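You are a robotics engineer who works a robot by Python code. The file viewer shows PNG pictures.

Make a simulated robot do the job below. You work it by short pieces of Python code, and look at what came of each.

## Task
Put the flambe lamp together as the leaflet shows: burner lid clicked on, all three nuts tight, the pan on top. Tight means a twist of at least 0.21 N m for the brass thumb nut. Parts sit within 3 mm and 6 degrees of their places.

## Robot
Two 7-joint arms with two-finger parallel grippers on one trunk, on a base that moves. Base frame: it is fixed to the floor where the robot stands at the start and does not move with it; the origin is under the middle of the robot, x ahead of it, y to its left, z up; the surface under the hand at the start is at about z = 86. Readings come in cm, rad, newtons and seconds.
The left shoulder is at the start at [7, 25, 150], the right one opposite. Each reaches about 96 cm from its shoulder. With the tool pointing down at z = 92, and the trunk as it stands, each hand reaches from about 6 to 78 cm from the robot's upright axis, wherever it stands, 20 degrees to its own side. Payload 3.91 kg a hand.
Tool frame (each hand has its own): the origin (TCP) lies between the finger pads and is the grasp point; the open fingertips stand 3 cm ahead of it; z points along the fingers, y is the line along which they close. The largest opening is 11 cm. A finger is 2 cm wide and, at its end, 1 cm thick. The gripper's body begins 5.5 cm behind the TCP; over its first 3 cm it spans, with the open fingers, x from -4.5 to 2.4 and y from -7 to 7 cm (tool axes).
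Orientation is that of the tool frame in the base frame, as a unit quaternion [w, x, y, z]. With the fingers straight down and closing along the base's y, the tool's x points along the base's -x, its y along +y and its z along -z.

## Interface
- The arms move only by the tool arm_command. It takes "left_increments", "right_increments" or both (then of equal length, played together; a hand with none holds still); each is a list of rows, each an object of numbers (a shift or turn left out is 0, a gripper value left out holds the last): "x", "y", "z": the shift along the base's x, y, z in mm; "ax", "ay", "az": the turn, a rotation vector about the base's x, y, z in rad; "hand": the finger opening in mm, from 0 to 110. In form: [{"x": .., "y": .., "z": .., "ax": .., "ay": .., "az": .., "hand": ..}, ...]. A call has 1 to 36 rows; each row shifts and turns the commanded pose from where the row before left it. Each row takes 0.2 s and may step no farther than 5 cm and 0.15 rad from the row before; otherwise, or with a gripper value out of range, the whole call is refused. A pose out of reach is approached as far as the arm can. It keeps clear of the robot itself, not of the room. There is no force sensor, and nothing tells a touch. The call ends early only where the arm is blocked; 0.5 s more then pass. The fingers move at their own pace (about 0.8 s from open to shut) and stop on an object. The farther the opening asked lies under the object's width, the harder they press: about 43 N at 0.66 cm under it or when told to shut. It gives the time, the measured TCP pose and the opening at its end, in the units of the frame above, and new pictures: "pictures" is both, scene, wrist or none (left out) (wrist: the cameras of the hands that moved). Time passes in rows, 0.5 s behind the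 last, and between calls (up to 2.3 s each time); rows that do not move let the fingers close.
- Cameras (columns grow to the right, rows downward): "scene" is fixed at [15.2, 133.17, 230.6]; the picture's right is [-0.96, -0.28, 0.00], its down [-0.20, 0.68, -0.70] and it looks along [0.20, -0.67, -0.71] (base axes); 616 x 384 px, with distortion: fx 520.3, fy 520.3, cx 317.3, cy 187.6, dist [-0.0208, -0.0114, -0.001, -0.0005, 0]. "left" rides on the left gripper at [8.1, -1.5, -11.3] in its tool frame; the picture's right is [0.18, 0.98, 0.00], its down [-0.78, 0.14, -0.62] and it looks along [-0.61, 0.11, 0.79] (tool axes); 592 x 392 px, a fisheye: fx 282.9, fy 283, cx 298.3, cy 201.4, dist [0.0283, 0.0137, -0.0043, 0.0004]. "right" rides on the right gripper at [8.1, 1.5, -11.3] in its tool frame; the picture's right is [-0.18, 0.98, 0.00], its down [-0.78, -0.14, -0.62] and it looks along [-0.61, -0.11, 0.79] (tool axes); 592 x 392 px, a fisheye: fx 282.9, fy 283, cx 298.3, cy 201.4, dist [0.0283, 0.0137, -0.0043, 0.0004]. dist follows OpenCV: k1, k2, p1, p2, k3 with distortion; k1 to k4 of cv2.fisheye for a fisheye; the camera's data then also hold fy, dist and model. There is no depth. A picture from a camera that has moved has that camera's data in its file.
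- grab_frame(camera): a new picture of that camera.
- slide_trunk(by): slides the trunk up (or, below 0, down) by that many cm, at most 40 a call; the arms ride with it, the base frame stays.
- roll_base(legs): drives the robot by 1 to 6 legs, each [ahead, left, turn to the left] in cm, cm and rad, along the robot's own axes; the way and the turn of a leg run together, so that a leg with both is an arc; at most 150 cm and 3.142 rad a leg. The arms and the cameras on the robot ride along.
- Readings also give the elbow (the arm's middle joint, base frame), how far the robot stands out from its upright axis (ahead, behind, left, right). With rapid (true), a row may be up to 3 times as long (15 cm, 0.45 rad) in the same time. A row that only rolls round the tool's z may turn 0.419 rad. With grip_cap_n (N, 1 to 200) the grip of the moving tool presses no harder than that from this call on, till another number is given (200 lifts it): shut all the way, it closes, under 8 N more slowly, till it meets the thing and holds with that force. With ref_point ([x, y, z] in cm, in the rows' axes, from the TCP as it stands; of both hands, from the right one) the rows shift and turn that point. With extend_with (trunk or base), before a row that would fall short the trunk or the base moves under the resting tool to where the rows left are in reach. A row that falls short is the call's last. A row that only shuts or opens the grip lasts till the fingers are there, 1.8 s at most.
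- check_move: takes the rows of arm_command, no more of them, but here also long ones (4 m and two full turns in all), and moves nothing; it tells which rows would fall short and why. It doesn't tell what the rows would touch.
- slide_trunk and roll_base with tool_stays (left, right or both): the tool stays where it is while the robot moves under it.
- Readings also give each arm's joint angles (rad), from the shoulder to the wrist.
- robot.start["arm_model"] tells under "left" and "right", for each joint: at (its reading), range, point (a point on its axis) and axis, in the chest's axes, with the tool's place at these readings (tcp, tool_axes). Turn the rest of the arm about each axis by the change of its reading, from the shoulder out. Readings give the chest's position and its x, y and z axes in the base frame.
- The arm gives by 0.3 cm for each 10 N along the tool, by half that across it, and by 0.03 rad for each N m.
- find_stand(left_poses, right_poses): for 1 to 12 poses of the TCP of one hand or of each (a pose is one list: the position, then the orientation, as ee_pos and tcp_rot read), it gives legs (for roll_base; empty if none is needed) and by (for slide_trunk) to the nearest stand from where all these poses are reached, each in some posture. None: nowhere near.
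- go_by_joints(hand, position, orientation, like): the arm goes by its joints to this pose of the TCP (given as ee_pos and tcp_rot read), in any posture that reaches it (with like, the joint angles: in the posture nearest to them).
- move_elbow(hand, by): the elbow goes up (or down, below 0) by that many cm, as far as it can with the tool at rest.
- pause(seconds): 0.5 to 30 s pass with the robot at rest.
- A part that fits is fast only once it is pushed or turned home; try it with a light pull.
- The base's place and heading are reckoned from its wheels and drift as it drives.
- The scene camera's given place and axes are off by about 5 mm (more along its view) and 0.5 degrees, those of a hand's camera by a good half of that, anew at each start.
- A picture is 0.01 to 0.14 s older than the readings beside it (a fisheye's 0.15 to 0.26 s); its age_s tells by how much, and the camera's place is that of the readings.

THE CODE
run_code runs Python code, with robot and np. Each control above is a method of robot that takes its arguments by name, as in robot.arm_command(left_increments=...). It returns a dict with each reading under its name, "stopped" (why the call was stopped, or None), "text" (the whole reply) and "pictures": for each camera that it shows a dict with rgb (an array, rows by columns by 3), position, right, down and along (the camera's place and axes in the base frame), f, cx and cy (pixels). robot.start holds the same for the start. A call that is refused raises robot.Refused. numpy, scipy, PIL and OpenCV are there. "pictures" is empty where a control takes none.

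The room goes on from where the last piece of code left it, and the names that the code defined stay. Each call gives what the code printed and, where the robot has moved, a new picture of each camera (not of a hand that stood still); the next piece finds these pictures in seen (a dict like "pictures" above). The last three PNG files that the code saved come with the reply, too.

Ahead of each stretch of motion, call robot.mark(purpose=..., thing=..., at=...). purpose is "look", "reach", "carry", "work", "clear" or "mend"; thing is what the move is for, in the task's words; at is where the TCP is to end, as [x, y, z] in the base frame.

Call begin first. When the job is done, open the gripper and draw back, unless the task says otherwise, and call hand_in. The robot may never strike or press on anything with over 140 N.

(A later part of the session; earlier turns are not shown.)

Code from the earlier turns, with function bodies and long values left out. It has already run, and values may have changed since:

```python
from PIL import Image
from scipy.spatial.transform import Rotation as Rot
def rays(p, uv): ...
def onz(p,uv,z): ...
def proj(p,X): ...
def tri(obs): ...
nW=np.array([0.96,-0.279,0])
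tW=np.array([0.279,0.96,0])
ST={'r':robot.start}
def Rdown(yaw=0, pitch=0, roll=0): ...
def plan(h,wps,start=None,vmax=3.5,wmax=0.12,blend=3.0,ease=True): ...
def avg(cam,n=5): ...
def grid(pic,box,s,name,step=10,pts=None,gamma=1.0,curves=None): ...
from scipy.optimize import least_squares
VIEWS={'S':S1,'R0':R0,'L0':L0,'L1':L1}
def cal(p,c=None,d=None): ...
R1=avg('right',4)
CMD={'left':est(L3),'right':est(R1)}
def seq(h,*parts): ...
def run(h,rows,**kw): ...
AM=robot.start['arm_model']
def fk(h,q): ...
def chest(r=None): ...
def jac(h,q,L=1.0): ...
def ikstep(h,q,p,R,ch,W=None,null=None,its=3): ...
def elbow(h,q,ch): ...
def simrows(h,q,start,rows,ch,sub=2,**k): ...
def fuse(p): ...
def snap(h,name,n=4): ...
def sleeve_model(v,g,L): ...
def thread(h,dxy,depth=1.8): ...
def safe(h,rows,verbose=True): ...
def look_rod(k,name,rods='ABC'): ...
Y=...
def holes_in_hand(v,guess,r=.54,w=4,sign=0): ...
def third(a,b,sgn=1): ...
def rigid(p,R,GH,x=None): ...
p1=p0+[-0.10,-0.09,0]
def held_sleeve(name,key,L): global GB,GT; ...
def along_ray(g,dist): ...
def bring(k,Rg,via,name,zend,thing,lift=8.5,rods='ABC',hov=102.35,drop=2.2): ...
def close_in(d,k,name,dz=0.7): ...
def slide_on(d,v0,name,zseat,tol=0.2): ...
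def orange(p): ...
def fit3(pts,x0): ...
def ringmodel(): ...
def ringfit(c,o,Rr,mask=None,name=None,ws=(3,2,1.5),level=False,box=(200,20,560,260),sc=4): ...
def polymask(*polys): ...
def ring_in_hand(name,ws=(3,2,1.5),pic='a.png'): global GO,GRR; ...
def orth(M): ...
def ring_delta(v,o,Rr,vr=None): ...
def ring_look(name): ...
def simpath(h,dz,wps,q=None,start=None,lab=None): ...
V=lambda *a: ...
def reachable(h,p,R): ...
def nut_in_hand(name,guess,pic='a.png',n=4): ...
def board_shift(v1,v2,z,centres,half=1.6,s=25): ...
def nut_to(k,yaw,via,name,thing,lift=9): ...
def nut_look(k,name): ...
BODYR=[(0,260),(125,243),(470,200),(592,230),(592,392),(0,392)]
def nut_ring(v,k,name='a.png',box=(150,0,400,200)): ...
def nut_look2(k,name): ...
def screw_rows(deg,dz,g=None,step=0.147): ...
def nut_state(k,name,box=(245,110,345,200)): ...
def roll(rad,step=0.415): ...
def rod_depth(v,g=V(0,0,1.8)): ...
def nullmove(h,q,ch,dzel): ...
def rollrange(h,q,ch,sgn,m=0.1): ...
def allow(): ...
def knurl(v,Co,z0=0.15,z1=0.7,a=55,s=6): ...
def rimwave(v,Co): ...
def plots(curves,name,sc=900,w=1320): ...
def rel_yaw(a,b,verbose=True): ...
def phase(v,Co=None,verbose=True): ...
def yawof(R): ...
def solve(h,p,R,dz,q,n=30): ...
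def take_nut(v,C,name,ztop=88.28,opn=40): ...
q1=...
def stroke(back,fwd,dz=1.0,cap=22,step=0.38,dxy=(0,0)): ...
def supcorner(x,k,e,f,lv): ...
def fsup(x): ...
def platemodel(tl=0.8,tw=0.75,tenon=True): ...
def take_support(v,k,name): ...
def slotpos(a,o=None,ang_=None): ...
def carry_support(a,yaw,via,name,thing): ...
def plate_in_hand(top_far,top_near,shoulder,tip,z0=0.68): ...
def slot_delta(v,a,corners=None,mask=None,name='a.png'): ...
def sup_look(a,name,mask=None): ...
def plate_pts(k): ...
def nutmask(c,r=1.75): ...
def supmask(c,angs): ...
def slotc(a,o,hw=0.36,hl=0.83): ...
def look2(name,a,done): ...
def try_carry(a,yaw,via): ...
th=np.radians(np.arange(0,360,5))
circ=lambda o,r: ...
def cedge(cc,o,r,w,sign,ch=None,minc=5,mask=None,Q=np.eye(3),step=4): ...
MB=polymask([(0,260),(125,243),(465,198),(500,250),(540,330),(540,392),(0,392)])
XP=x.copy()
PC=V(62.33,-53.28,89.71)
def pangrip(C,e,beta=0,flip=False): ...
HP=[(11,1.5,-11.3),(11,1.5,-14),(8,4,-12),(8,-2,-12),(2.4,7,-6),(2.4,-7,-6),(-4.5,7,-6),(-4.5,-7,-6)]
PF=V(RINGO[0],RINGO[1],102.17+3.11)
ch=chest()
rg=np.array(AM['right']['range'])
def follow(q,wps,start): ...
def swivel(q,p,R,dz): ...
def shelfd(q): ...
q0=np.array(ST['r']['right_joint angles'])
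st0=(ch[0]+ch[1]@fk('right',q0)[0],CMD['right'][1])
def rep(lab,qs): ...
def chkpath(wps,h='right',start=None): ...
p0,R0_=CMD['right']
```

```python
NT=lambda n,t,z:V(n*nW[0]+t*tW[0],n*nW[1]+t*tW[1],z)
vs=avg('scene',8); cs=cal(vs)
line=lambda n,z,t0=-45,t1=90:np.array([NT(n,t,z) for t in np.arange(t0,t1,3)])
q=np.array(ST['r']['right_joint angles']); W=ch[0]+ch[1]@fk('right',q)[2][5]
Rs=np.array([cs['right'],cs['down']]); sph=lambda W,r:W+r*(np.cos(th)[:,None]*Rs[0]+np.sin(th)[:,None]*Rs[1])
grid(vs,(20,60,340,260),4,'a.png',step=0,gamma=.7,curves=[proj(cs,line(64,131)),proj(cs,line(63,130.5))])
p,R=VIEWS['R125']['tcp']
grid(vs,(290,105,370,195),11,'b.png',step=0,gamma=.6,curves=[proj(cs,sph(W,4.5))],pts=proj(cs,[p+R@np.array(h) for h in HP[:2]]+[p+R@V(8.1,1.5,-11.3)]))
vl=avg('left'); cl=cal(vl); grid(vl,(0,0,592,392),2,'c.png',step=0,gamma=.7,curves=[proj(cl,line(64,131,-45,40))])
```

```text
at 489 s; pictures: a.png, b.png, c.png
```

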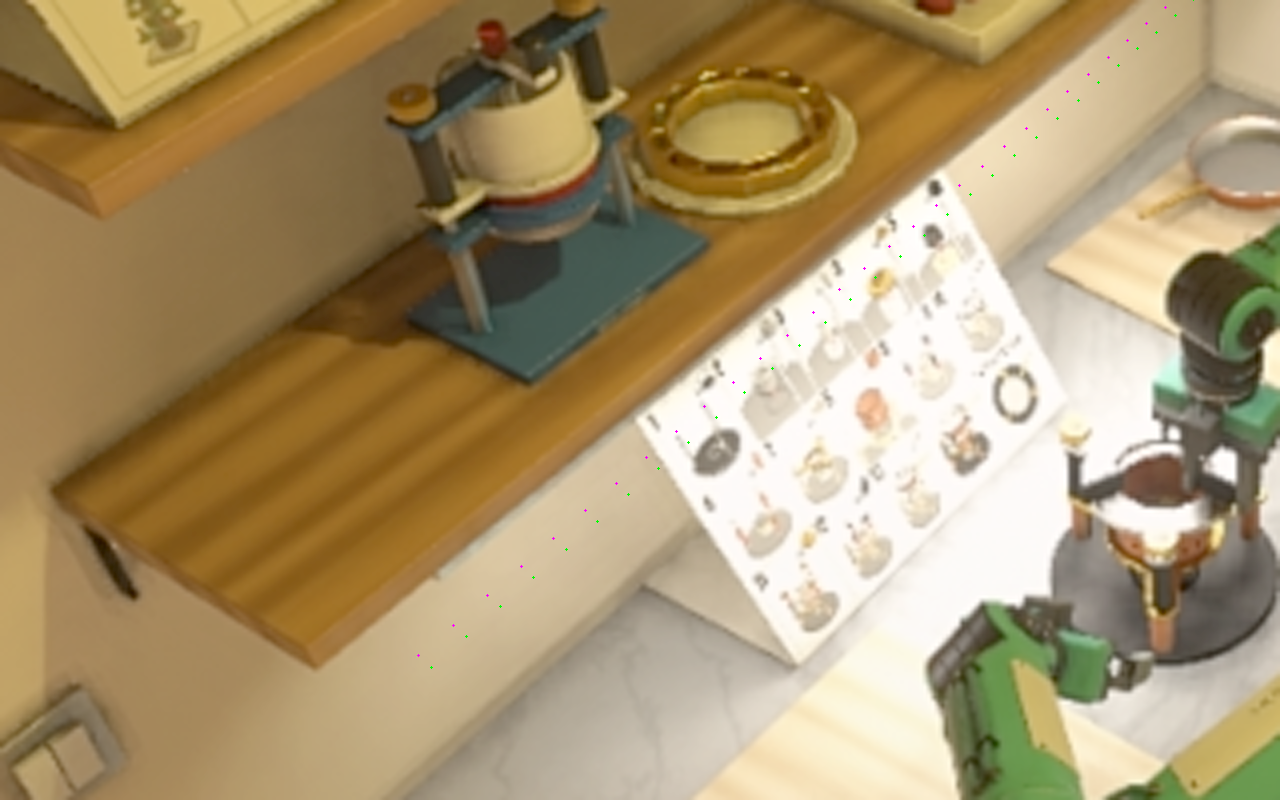

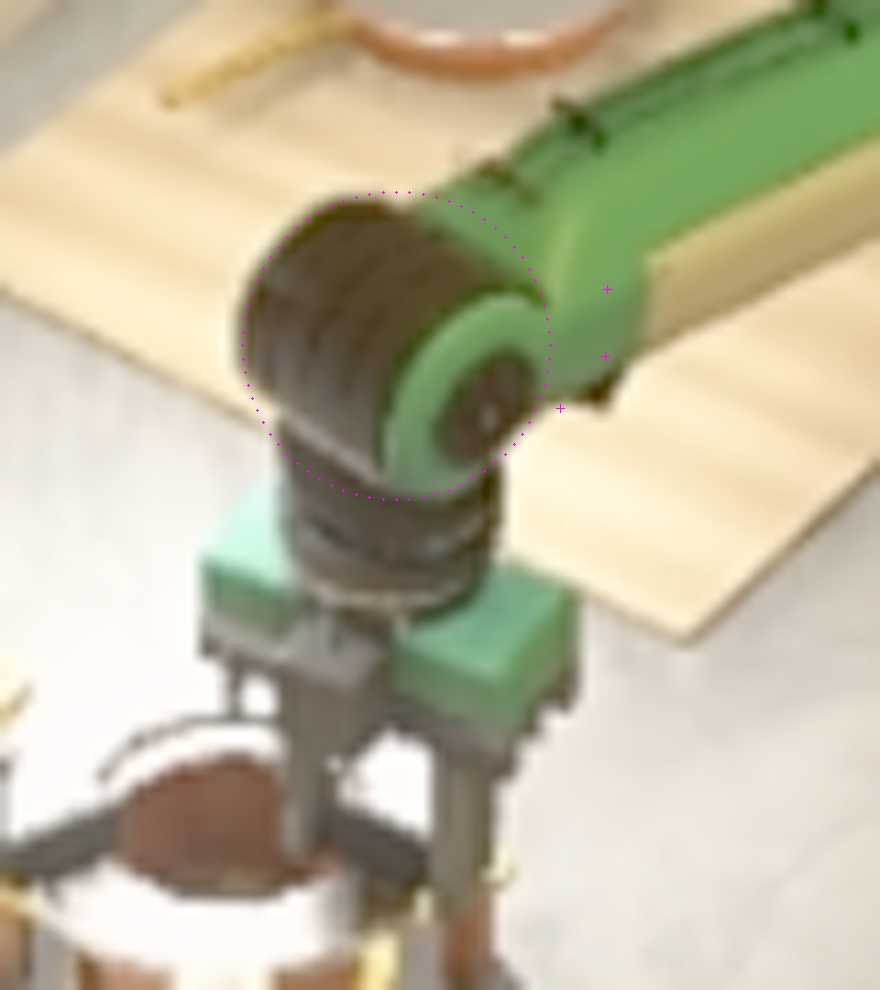

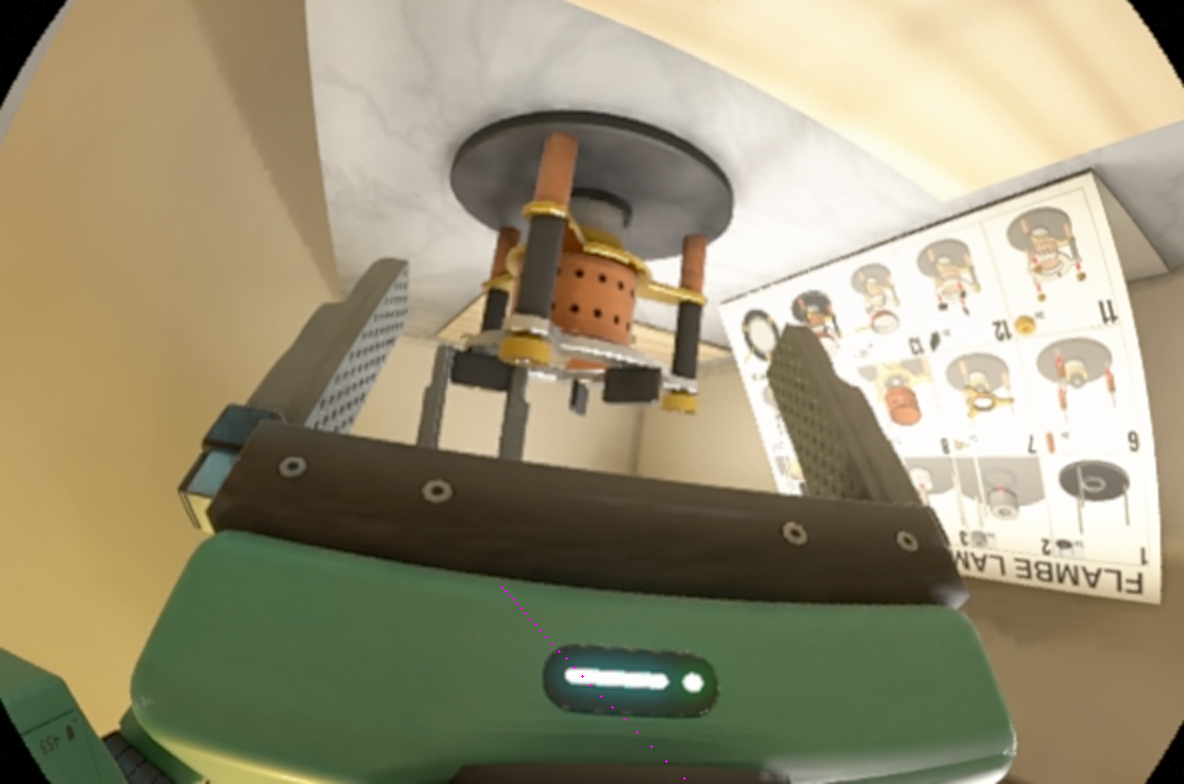

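```python
def onn(c,uv,n):
    d=rays(c,np.array(uv,float).reshape(-1,2)); o=np.array(c['position']); s=(n-o@nW)/(d@nW); return o+d*s[:,None]
X=onn(cs,[(33.3,182.0)],90.7)[0]; print('rear top',X@nW,X@tW,X[2])
Y=onz(cs,[(97.0,221.0)],X[2])[0]; print('front top',Y@nW,Y@tW)
Z=onn(cs,[(99.0,226.3),(130,202),(220,130.5)],Y@nW); print('front bottom z',Z[:,2],Z@tW)
K=onz(cs,[(322.5,80.0),(380,109),(93.5,286)],86.0); print('corner',K@nW,K@tW)
grid(vs,(300,50,420,140),9,'a.png',step=10,gamma=.8,curves=[proj(cs,np.array([NT(n,-48.7,86) for n in range(36,92,2)]))])
# the camera mount, seen side-on in an earlier scene picture
print([k for k in ST.keys()])
```

```text
rear top 90.70000000000002 91.82206923082816 135.6861641916389
Traceback (most recent call last):
  File "code212", line 4, in <module>
    Y=onz(cs,[(97.0,221.0)],X[2])[0]; print('front top',Y@nW,Y@tW)
                                                        ~^~~
ValueError: matmul: Input operand 0 does not have enough dimensions (has 0, gufunc core with signature (n?,k),(k,m?)->(n?,m?) requires 1)
at 489 s; pictures: none, as the robot has not moved
```

```python
Y=np.atleast_2d(onz(cs,[(97.0,221.0)],X[2]))[0]; print('front top',Y@nW,Y@tW)
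Z=onn(cs,[(99.0,226.3),(130,202),(220,130.5)],Y@nW); print('front bottom z',Z[:,2],Z@tW)
K=onz(cs,[(322.5,80.0),(380,109),(93.5,286)],86.0); print('corner',K@nW,K@tW)
grid(vs,(300,50,420,140),9,'a.png',step=10,gamma=.8,curves=[proj(cs,np.array([NT(n,-48.7,86) for n in range(36,92,2)]))])
w=VIEWS['R120']; cw=cal(w); grid(w,(0,0,300,300),3,'b.png',step=0,gamma=.8,curves=[proj(cw,np.array([NT(n,-48.7,86) for n in range(36,92,2)])),proj(cw,np.array([NT(n,-48.7,94) for n in range(36,92,2)]))]); print(np.array(cw['position'])@tW)
```

```text
front top 66.08694636555761 92.02389828216232
front bottom z [133.81 133.28 131.79] [92.15 82.11 46.59]
corner [89.23 55.06 91.28] [-48.39 -42.78  91.31]
-32.83157799580467
at 489 s; pictures: a.png, b.png
```

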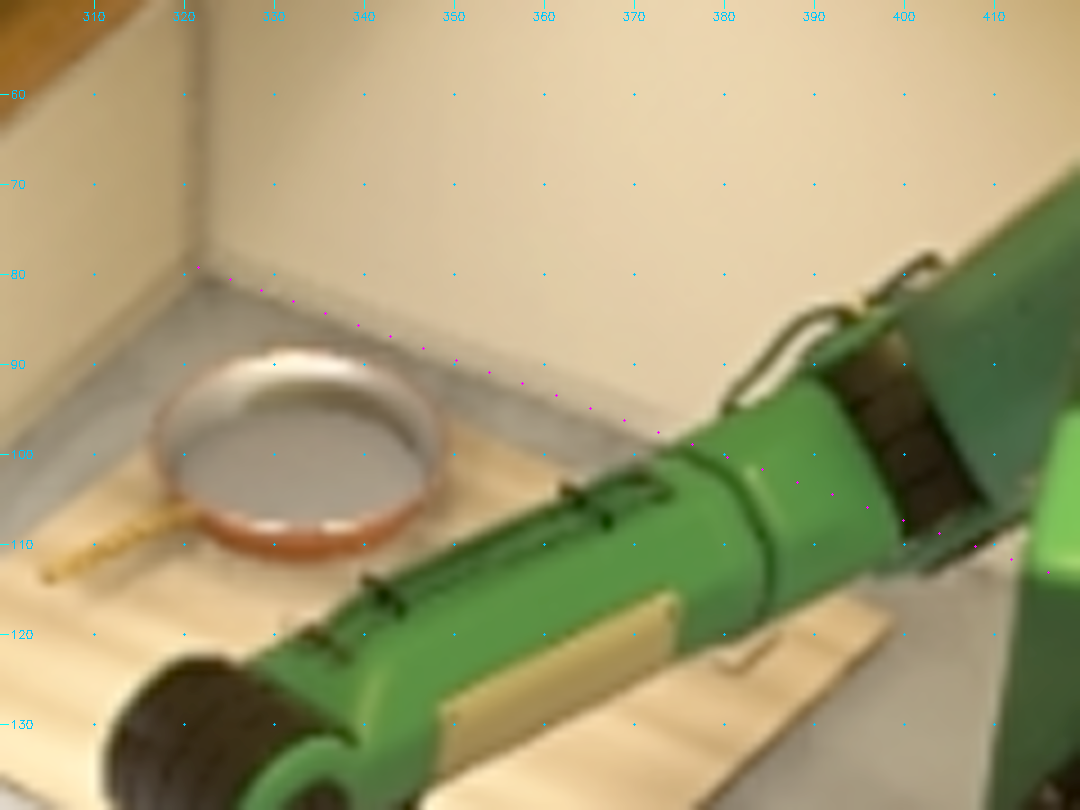

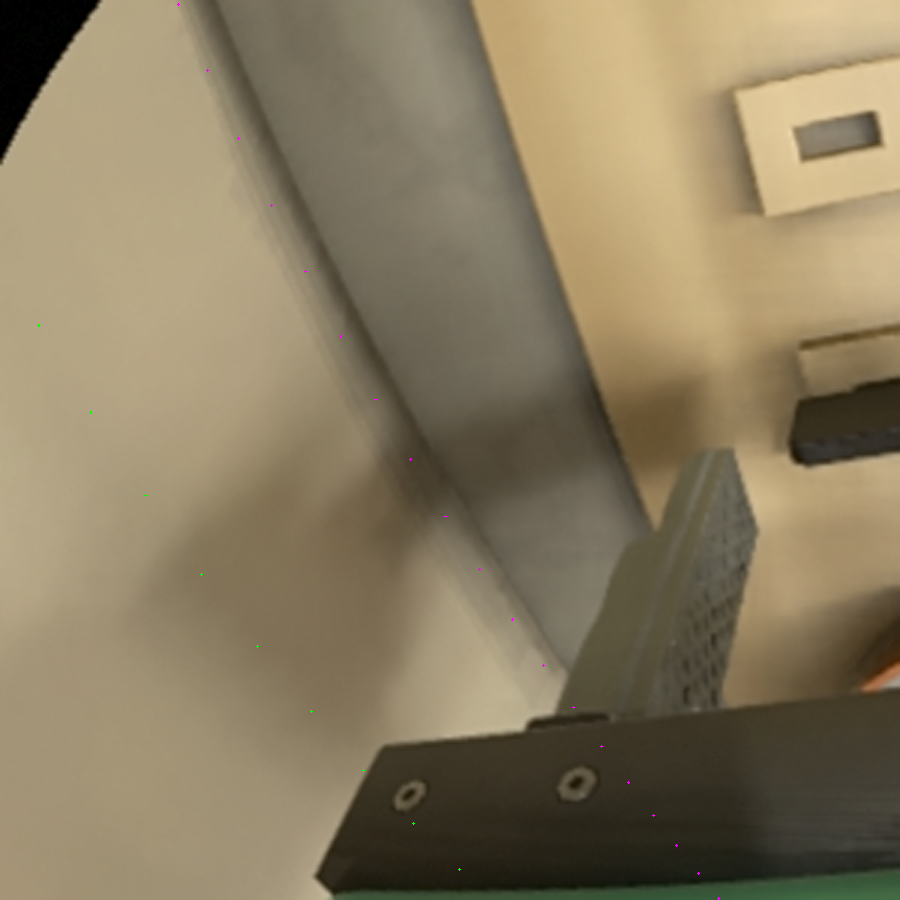

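```python
w=fuse(avg('right',12)); VIEWS['R125b']=w; cw=cal(w)
grid(w,(0,25,80,135),9,'a.png',step=10,gamma=1.0)
grid(VIEWS['R122b'],(0,20,80,130),9,'b.png',step=10,gamma=1.0)
```

```text
at 489 s; pictures: a.png, b.png
```

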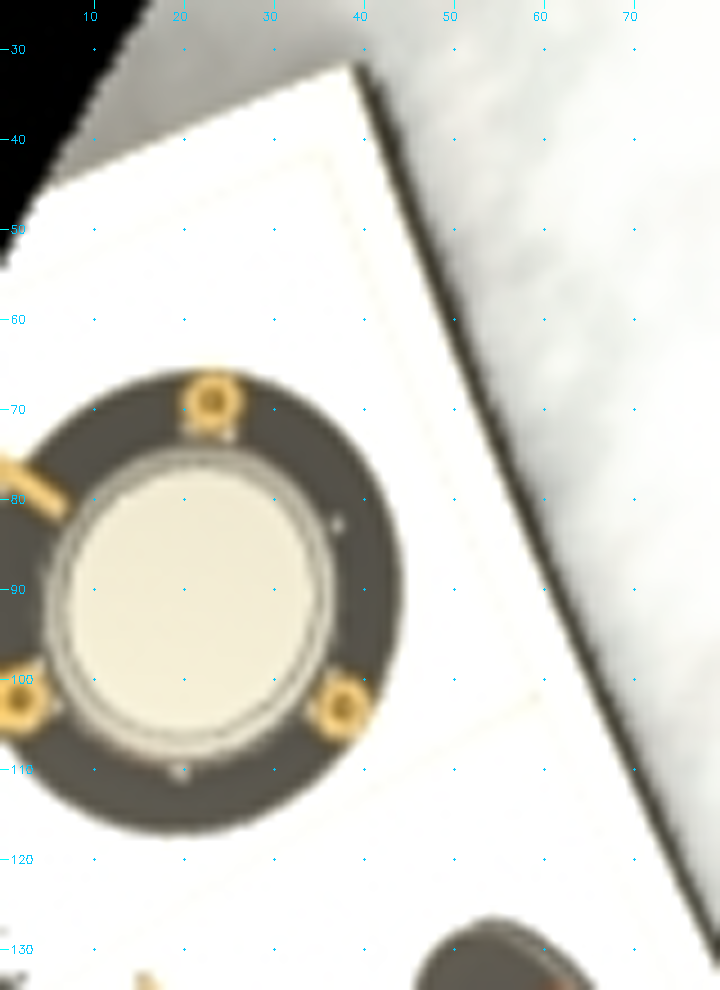

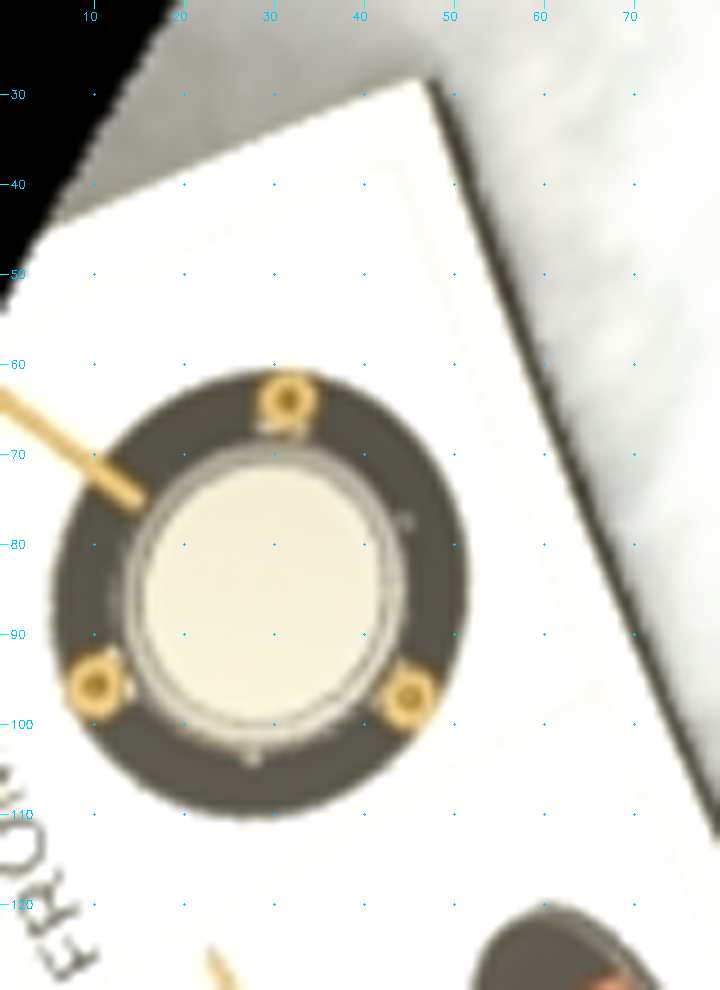

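```python
E0=162.0
pg,Rg=pangrip(PC,E0); p0,R0_=CMD['right']
rows=seq('right',[{'hand':54},{'z':6},{'z':16}],([(p0+[0,-0.2,4.3],R0_,54),(V(49,-4,106.8),Rdown(74.5,0,-4),54),(V(50.5,-30,103),Rdown(73,0,-19),26),(pg-7.5*Rg[:,2]+[0,0.5,0],Rg),(pg-3.8*Rg[:,2],Rg)],dict(blend=3,wmax=0.14)))
if safe('right',rows):
    robot.mark(purpose='reach',thing='pan, by its rim',at=list(pg))
    r=run('right',rows); v=snap('right','R126'); c=cal(v)
    grid(v,(0,0,400,280),3,'a.png',step=20,gamma=.8,curves=[proj(c,circ(PC,7.14)),proj(c,circ([PC[0],PC[1],87.48],6.12))])
    vl=avg('left'); VIEWS['L33']=vl; grid(vl,(210,150,370,235),6,'b.png',step=10,gamma=.8)
    vs=avg('scene',6); VIEWS['S_pan0']=vs; grid(vs,(280,40,400,230),5,'c.png',step=10,gamma=.8)
```

```text
rows 24 elbow t min -34.8 z 119..141 shelf 15.6 margin [1.23 0.97 1.58 0.42 1.46 0.24 1.5 ] every row is in reach
right t 496.4 cmd [ 53.53 -50.42  94.03] meas-cmd [-0.19  0.03 -0.13] [ 0.39 -0.16  0.45] grip 2.74 stopped None
   j [0.194, 1.168, -0.738, 1.063, 1.417, -0.501, -1.522] elbow [17.48, -38.13, 133.57] chest z 149.86
R126 est-cmd [-0.05  0.08 -0.12] [ 0.37 -0.2   0.43]
at 496 s; pictures: scene, right, a.png, b.png, c.png
```

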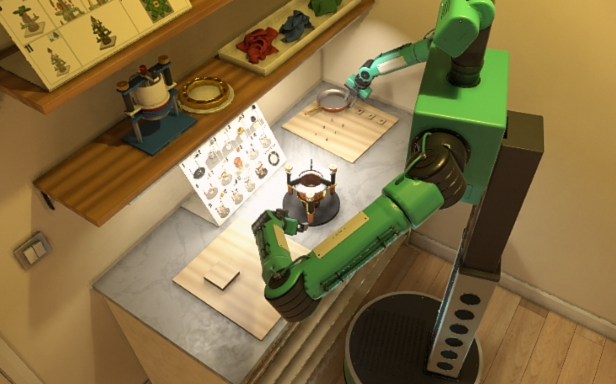

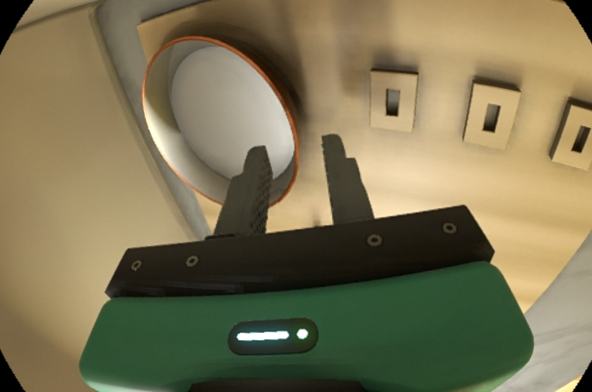

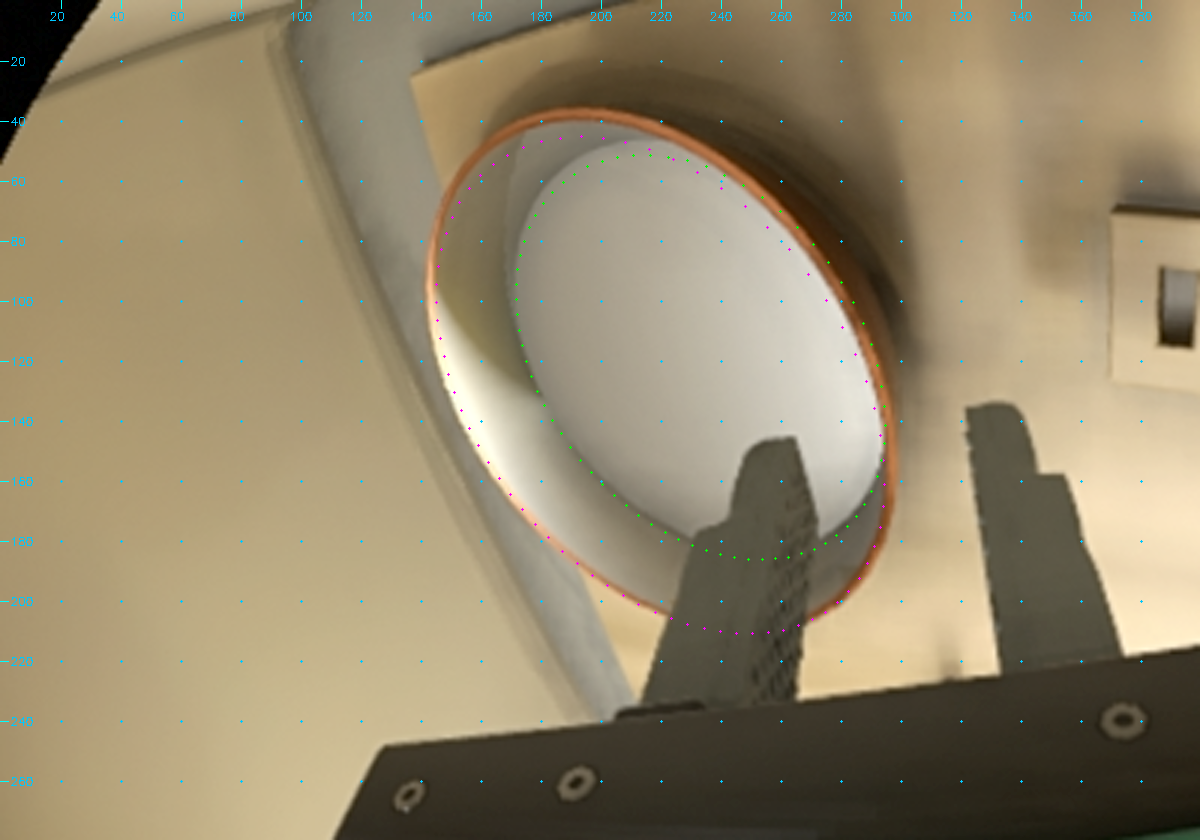

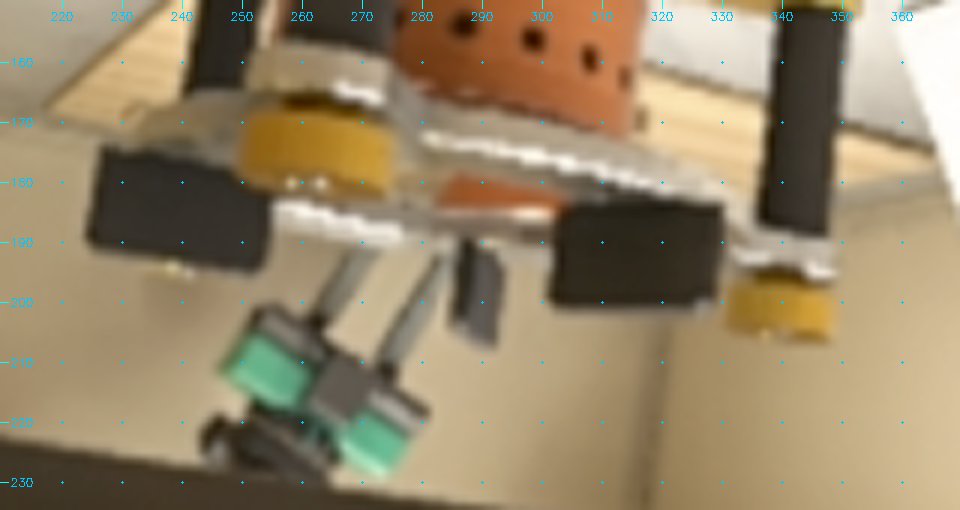

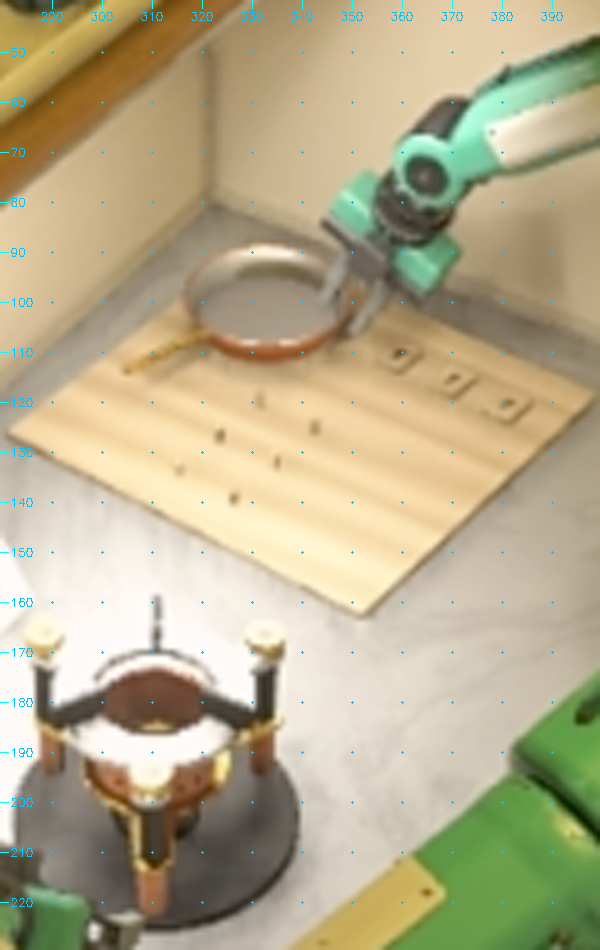

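```python
FING=[(205,240),(228,172),(244,142),(268,141),(276,180),(272,240)]
MP=polymask(BODYR,FING,[(318,130),(345,130),(380,225),(328,230)])
def panbundle(ks,x0,sig,masks,ws=(6,3,2)):
    CC={k:cal(VIEWS[k]) for k in ks}; x=np.r_[x0,np.zeros(3*len(ks))]; sg=np.repeat(sig,3)
    for w in ws:
        obs=[]
        for i,k in enumerate(ks):
            d=x[6+3*i:9+3*i]; cc=CC[k]
            Ei=cedge(cc,V(x[0],x[1],x[2])+d,x[3],w,1,ch=(1,0,-1),minc=12,mask=masks[i])
            Eb=cedge(cc,V(x[0],x[1],x[4])+d,x[5],w,0,minc=4,mask=masks[i])
            if len(Eb): Eb=Eb[np.linalg.norm(onz(cc,Eb,x[2]+d[2])[:,:2]-x[:2]-d[:2],axis=1)<x[3]-0.45]
            obs.append((Ei,Eb))
        def f(y):
            out=[]
            for i,k in enumerate(ks):
                d=y[6+3*i:9+3*i]
                for E,z,r in((obs[i][0],y[2],y[3]),(obs[i][1],y[4],y[5])):
                    if len(E)>1: out.append(np.linalg.norm(onz(CC[k],E,z+d[2])[:,:2]-y[:2]-d[:2],axis=1)-r)
            e=np.concatenate(out); return np.r_[y[6:]/sg,np.sign(e)*np.sqrt(np.log1p((e/0.04)**2))*0.6]
        s=least_squares(f,x); x=s.x
    print(x[:6],'slope %.1f'%np.degrees(np.arctan2(x[3]-x[5],x[2]-x[4]))); print(x[6:].reshape(-1,3)); return x
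ks=['R3','R4','R48','R57','R58','R95','R96','R126']
x=panbundle(ks,XP[:6],[.2,.2,.12,.12,.12,.12,.12,.08],[MB]*7+[MP])
d=x[-3:]; grid(v,(120,20,340,230),5,'a.png',step=20,gamma=.8,curves=[proj(c,circ(V(x[0],x[1],x[2])+d,x[3])),proj(c,circ(V(x[0],x[1],x[4])+d,x[5]))])
p,R=v['tcp']; print(V(x[0],x[1],x[2])+d)
```

```text
[ 62.31 -53.49  89.58   7.22  87.32   6.18] slope 24.7
[[ 0.19  0.17  0.05]
 [ 0.21  0.15  0.07]
 [ 0.05  0.18  0.13]
 [ 0.07 -0.01 -0.02]
 [-0.06 -0.14 -0.04]
 [-0.15 -0.01 -0.09]
 [ 0.03 -0.02 -0.01]
 [-0.03 -0.05 -0.  ]]
[ 62.28 -53.54  89.57]
at 496 s; pictures: a.png
```

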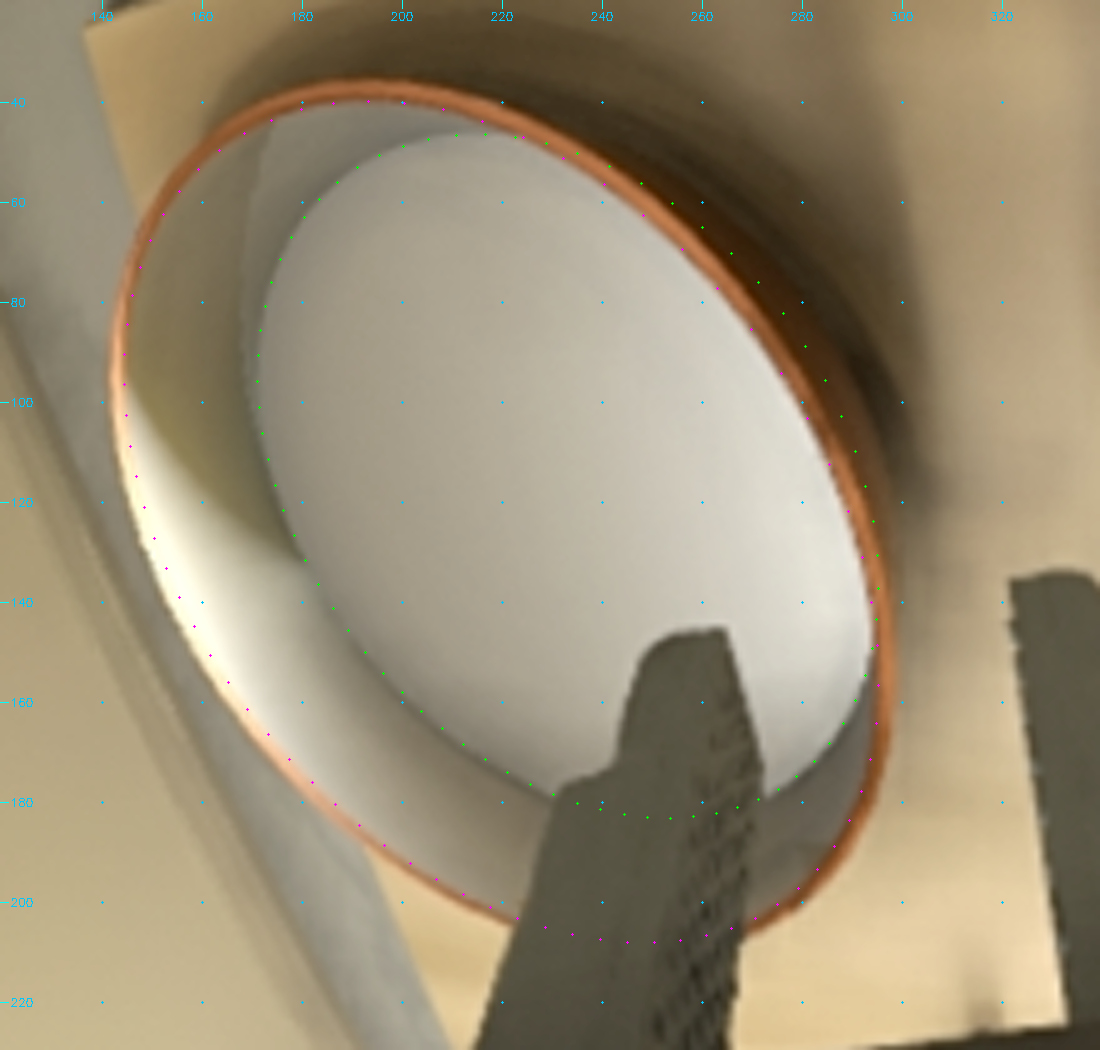

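```python
PC=V(62.28,-53.54,89.58); RIM_R=7.22; FL_R=6.18; FL_DZ=-2.26
def pangrip(C,e,beta=0):
    R=Rdown(e-90,0,-24.7); E=V(np.cos(np.radians(e)),np.sin(np.radians(e)),0); tip=C+6.46*E+[0,0,-1.82]
    return tip-3*R[:,2],R
pg,Rg=pangrip(PC,E0); p0,Rc=CMD['right']; dd=pg-p; print(dd, R.T@dd)
tg=p0+dd+[0,0,0.05]
rows=seq('right',([(p0+0.3*dd+[0,-0.12,0],Rc,19),(tg,Rc)],dict(vmax=1.0,blend=0.5)))
r=run('right',rows); v=snap('right','R127'); c=cal(v); p,R=v['tcp']
x=panbundle(ks+['R127'],x[:6],[.2,.2,.12,.12,.12,.12,.12,.06,.06],[MB]*7+[MP,polymask(BODYR,[(215,240),(235,172),(250,140),(345,130),(372,225)])])
d=x[-3:]; Cn=V(x[0],x[1],x[2])+d; print('pan in tool',R.T@(Cn-p),'wanted',Rg.T@(PC-pg))
grid(v,(100,0,360,250),4,'a.png',step=20,gamma=.7,curves=[proj(c,circ(Cn,x[3])),proj(c,circ(V(x[0],x[1],x[4])+d,x[5]))])
```

```text
[ 1.46 -0.81 -3.43] [ 0.36 -0.06  3.8 ]
right t 498.0 cmd [ 54.99 -51.24  90.65] meas-cmd [-0.07 -0.04 -0.18] [ 0.13 -0.21  0.47] grip 1.84 stopped None
   j [0.271, 1.04, -0.719, 0.866, 1.463, -0.52, -1.703] elbow [19.94, -35.74, 129.83] chest z 149.86
R127 est-cmd [ 0.03  0.04 -0.2 ] [ 0.15 -0.19  0.46]
[ 62.33 -53.53  89.54   7.23  87.28   6.19] slope 24.6
[[ 0.19  0.2   0.06]
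 [ 0.21  0.18  0.08]
 [ 0.04  0.2   0.14]
 [ 0.07  0.02  0.  ]
 [-0.05 -0.11 -0.02]
 [-0.17 -0.01 -0.08]
 [ 0.01 -0.03 -0.  ]
 [-0.03 -0.01  0.02]
 [ 0.02 -0.04 -0.04]]
pan in tool [ 0.06 -6.59  4.09] wanted [-0.   -6.63  4.05]
at 498 s; pictures: scene, right, a.png
```

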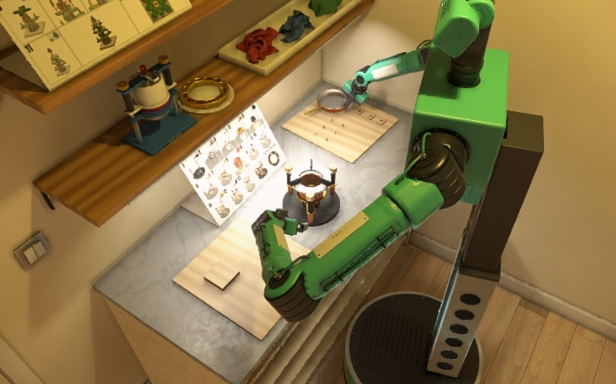

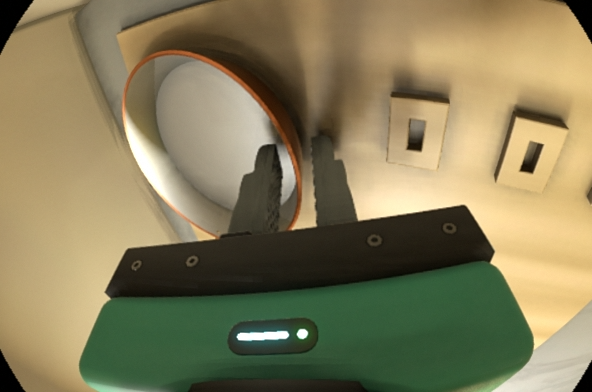

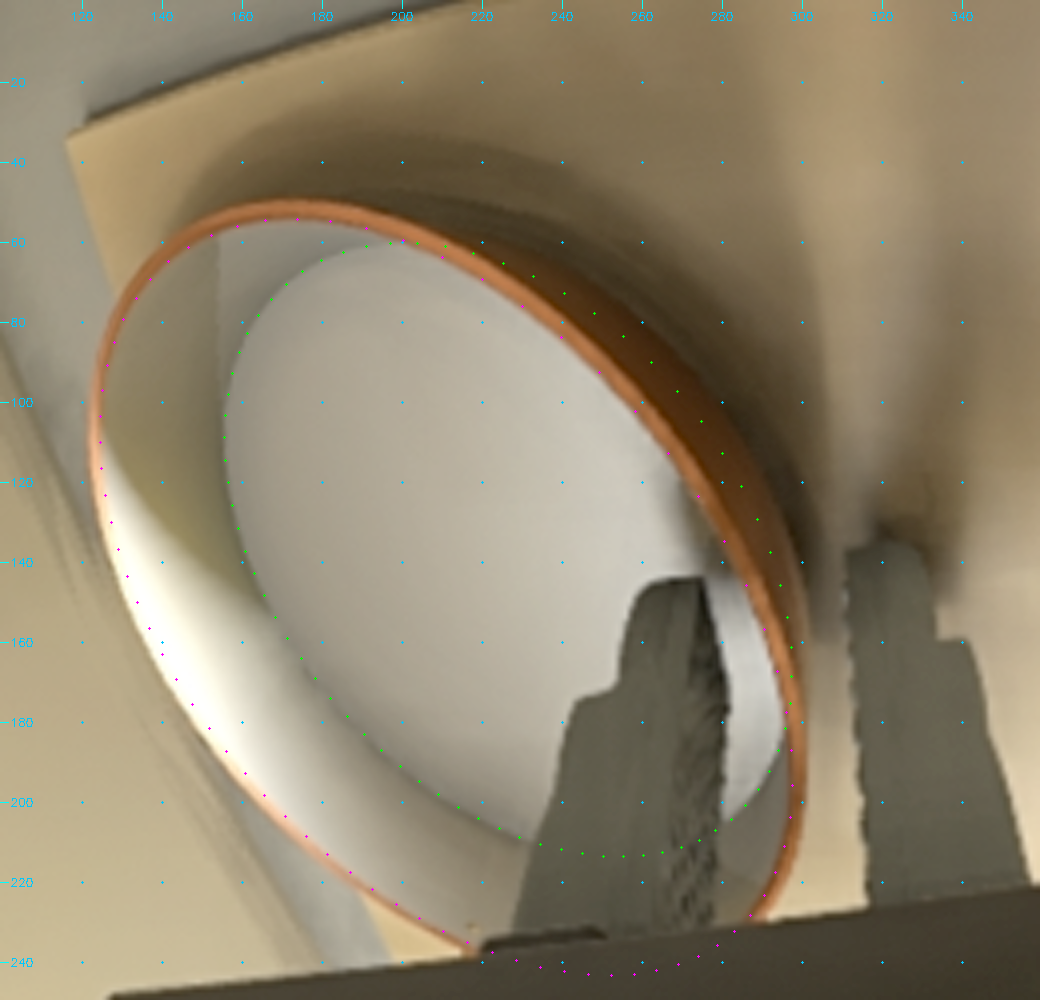

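```python
RIM_R=7.23; FL_R=6.19
r=run('right',[{'hand':0},{'x':0},{'x':0}],grip_cap_n=200); v=snap('right','R128'); c=cal(v); p,R=v['tcp']
MPG=polymask(BODYR,[(232,240),(252,172),(266,139),(326,132),(348,225)])
def panfit(c,o,Q,mask=MPG,ws=(6,3,2),level=False,name=None,box=(100,0,360,250),sc=4):
    x=np.zeros(5); Qx=lambda x:Rot.from_rotvec(Q@[x[3],x[4],0]).as_matrix()@Q
    for w in ws:
        q=Qx(x); Ei=cedge(c,o+x[:3],RIM_R,w,1,ch=(1,0,-1),minc=12,mask=mask,Q=q,step=3); Eb=cedge(c,o+x[:3]+FL_DZ*q[:,2],FL_R,w,0,minc=4,mask=mask,Q=q,step=3)
        cp=np.array(c['position'])
        def rad(E,y,dz):
            q=Qx(y); O=o+y[:3]+dz*q[:,2]; d=rays(c,E); s=((O-cp)@q[:,2])/(d@q[:,2]); return np.linalg.norm(cp+d*s[:,None]-O,axis=1)
        Eb=Eb[rad(Eb,x,0)<RIM_R-0.45] if len(Eb)>1 else Eb
        f=lambda y:np.r_[rad(Ei,y,0)-RIM_R,(rad(Eb,y,FL_DZ)-FL_R) if len(Eb)>1 else [],y[3:]*(100 if level else 0.01)]
        s=least_squares(f,x,loss='cauchy',f_scale=0.03); x=s.x
    q=Qx(x); O=o+x[:3]; print('pan',O,'tilt',np.degrees(q[:2,2]),'n',len(Ei),len(Eb),'med %.3f'%np.median(np.abs(s.fun)))
    if name:
        cz=lambda O,r:O+r*(q@np.c_[np.cos(th),np.sin(th),0*th].T).T
        grid(c,box,sc,name,step=20,gamma=.7,curves=[proj(c,cz(O,RIM_R)),proj(c,cz(O+FL_DZ*q[:,2],FL_R))])
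    return O,q
Ob,qb=panfit(cal(VIEWS['R127']),Cn,np.eye(3),mask=polymask(BODYR,[(215,240),(235,172),(250,140),(345,130),(372,225)]))
O,q=panfit(c,Cn,np.eye(3),name='a.png'); print('in tool',R.T@(O-p))
vs=avg('scene',6); VIEWS['S_pan1']=vs
Image.fromarray(np.hstack([grid(VIEWS[k],(295,75,365,125),9,None,step=10,gamma=.9) for k in('S_pan0','S_pan1')])).save('b.png')
```

```text
right t 499.0 cmd [ 54.99 -51.24  90.65] meas-cmd [-0.07 -0.08 -0.16] [0.29 0.18 0.4 ] grip 0.27 stopped None
   j [0.276, 1.04, -0.721, 0.86, 1.464, -0.531, -1.707] elbow [20.0, -36.02, 129.63] chest z 149.85
R128 est-cmd [ 0.01 -0.02 -0.2 ] [0.29 0.23 0.41]
pan [ 62.39 -53.57  89.46] tilt [-0.07 -0.02] n 79 52 med 0.014
pan [ 62.28 -53.51  89.78] tilt [-2.1   1.05] n 77 57 med 0.008
in tool [-0.05 -6.67  3.75]
at 499 s; pictures: scene, right, a.png, b.png
```

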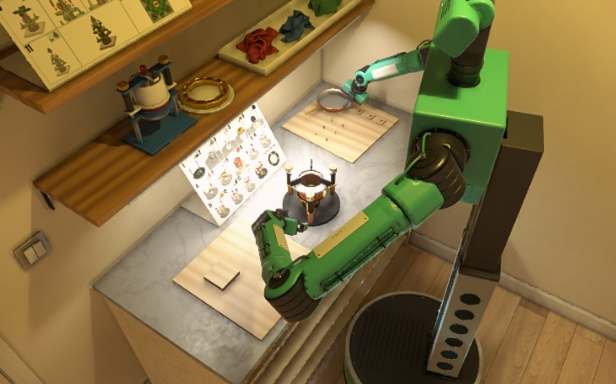

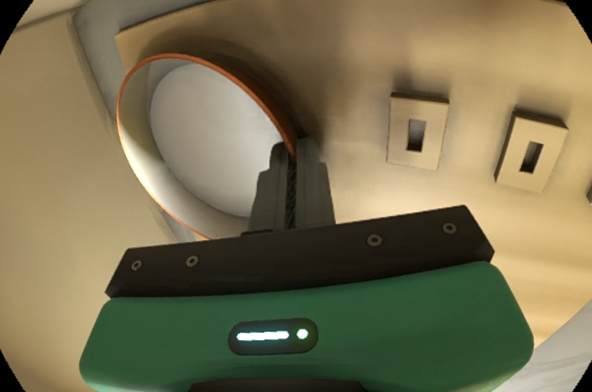

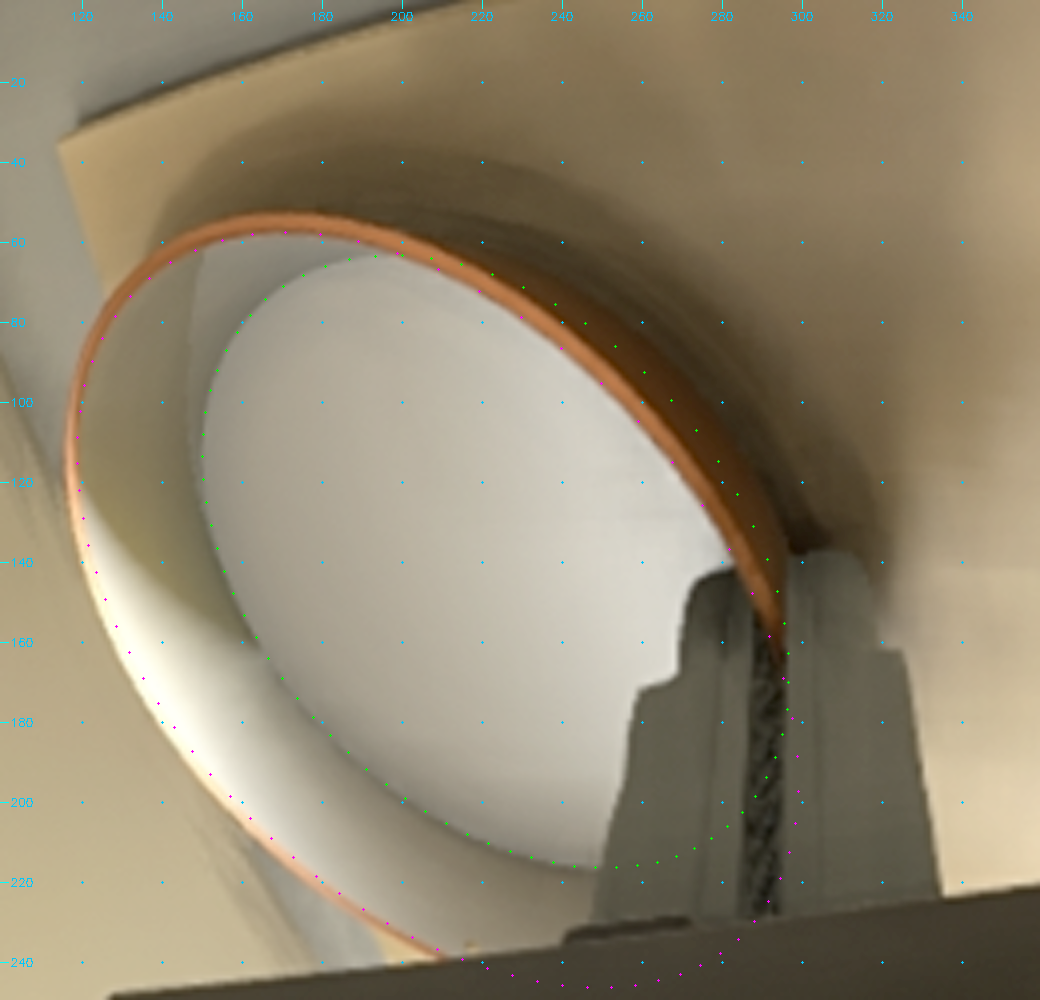

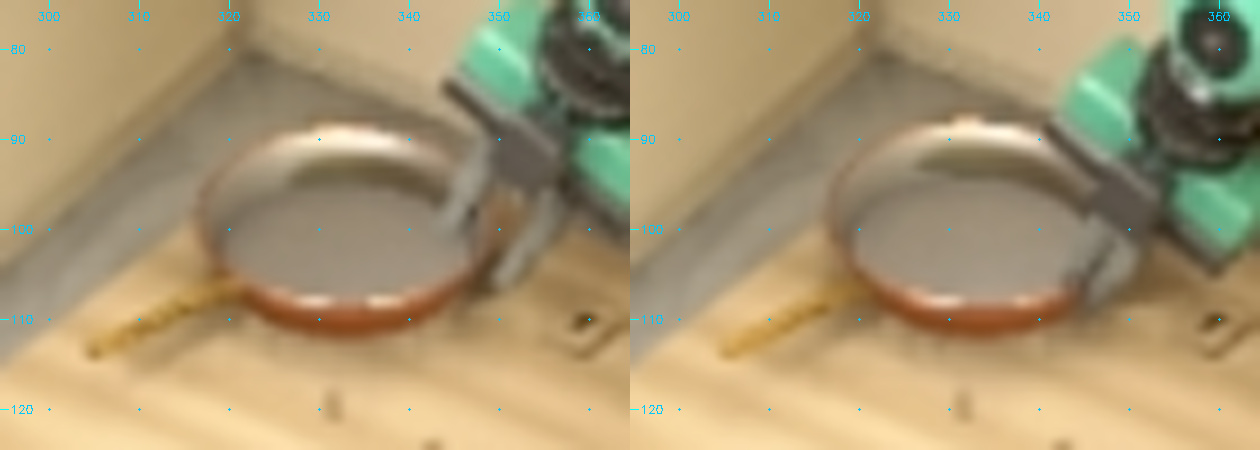

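```python
def rivet_az(c,uv,O,q):
    cp=np.array(c['position']); d=rays(c,np.array([uv],float))[0]; best=None
    s=np.linspace(10,35,2500); X=(cp+s[:,None]*d-O)@q; e=np.hypot(X[:,0],X[:,1])-(RIM_R+X[:,2]*(RIM_R-FL_R)/-FL_DZ)
    i=np.where((e[:-1]<0)&(e[1:]>=0))[0][-1]; w=q@X[i]; return np.degrees(np.arctan2(w[1],w[0])),X[i]
print(rivet_az(cal(VIEWS['R127']),(216.8,231.0),Ob,qb),rivet_az(c,(217,235.5),O,q))
he=tri([cal(VIEWS['R95']),cal(VIEWS['R96']),cal(VIEWS['R57'])][:2],[(175.5,120),(157,144.2)]) if True else None; print(he)
robot.mark(purpose='carry',thing='pan',at=[61.4,11.2,106.1])
p0,Rc=CMD['right']
r=run('right',seq('right',[{'z':3},{'z':7}],([(p0+[-0.6,0.6,4.5],Rc)],dict(vmax=1.5)))); v=snap('right','R129'); c=cal(v); p1,R1=v['tcp']
O1,q1=panfit(c,p1+R1@R.T@(O-p),R1@R.T@q,name='a.png'); print('in tool',R1.T@(O1-p1),'axis in tool',R1.T@q1[:,2],R.T@q[:,2])
vs=avg('scene',6); grid(vs,(295,65,375,125),12,'b.png',step=10,gamma=.9)
```

```text
(np.float64(59.08879078656989), array([ 3.64,  6.09, -0.29])) (np.float64(60.10652275416739), array([ 3.51,  6.14, -0.32]))
Traceback (most recent call last):
  File "code219", line 6, in <module>
    he=tri([cal(VIEWS['R95']),cal(VIEWS['R96']),cal(VIEWS['R57'])][:2],[(175.5,120),(157,144.2)]) if True else None; print(he)
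       ~~~^^^^^^^^^^^^^^^^^^^^^^^^^^^^^^^^^^^^^^^^^^^^^^^^^^^^^^^^^^^^^^^^^^^^^^^^^^^^^^^^^^^^^^^
TypeError: tri() takes 1 positional argument but 2 were given
at 499 s; pictures: none, as the robot has not moved
```

```python
HT=R.T@V(np.cos(np.radians(60.3)),np.sin(np.radians(60.3)),0)
robot.mark(purpose='carry',thing='pan',at=[61.4,11.2,106.1])
p0,Rc=CMD['right']
r=run('right',seq('right',[{'z':3},{'z':7}],([(p0+[-0.6,0.6,4.5],Rc)],dict(vmax=1.5)))); v=snap('right','R129'); c=cal(v); p1,R1=v['tcp']
O1,q1=panfit(c,p1+R1@R.T@(O-p),R1@R.T@q,name='a.png'); print('in tool',R1.T@(O1-p1),'axis in tool',R1.T@q1[:,2],R.T@q[:,2])
vs=avg('scene',6); grid(vs,(295,65,375,125),12,'b.png',step=10,gamma=.9)
```

```text
right t 500.5 cmd [ 54.39 -50.64  95.15] meas-cmd [ 0.05 -0.01 -0.15] [0.39 0.42 0.5 ] grip 0.27 stopped None
   j [0.216, 1.169, -0.726, 1.063, 1.401, -0.545, -1.518] elbow [17.94, -38.13, 133.84] chest z 149.85
R129 est-cmd [ 0.06  0.03 -0.21] [0.3  0.45 0.49]
pan [ 61.72 -52.84  94.25] tilt [-1.84  1.08] n 77 56 med 0.010
in tool [-0.05 -6.66  3.74] axis in tool [-0.01 -0.37 -0.93] [-0.01 -0.37 -0.93]
at 501 s; pictures: scene, right, a.png, b.png
```

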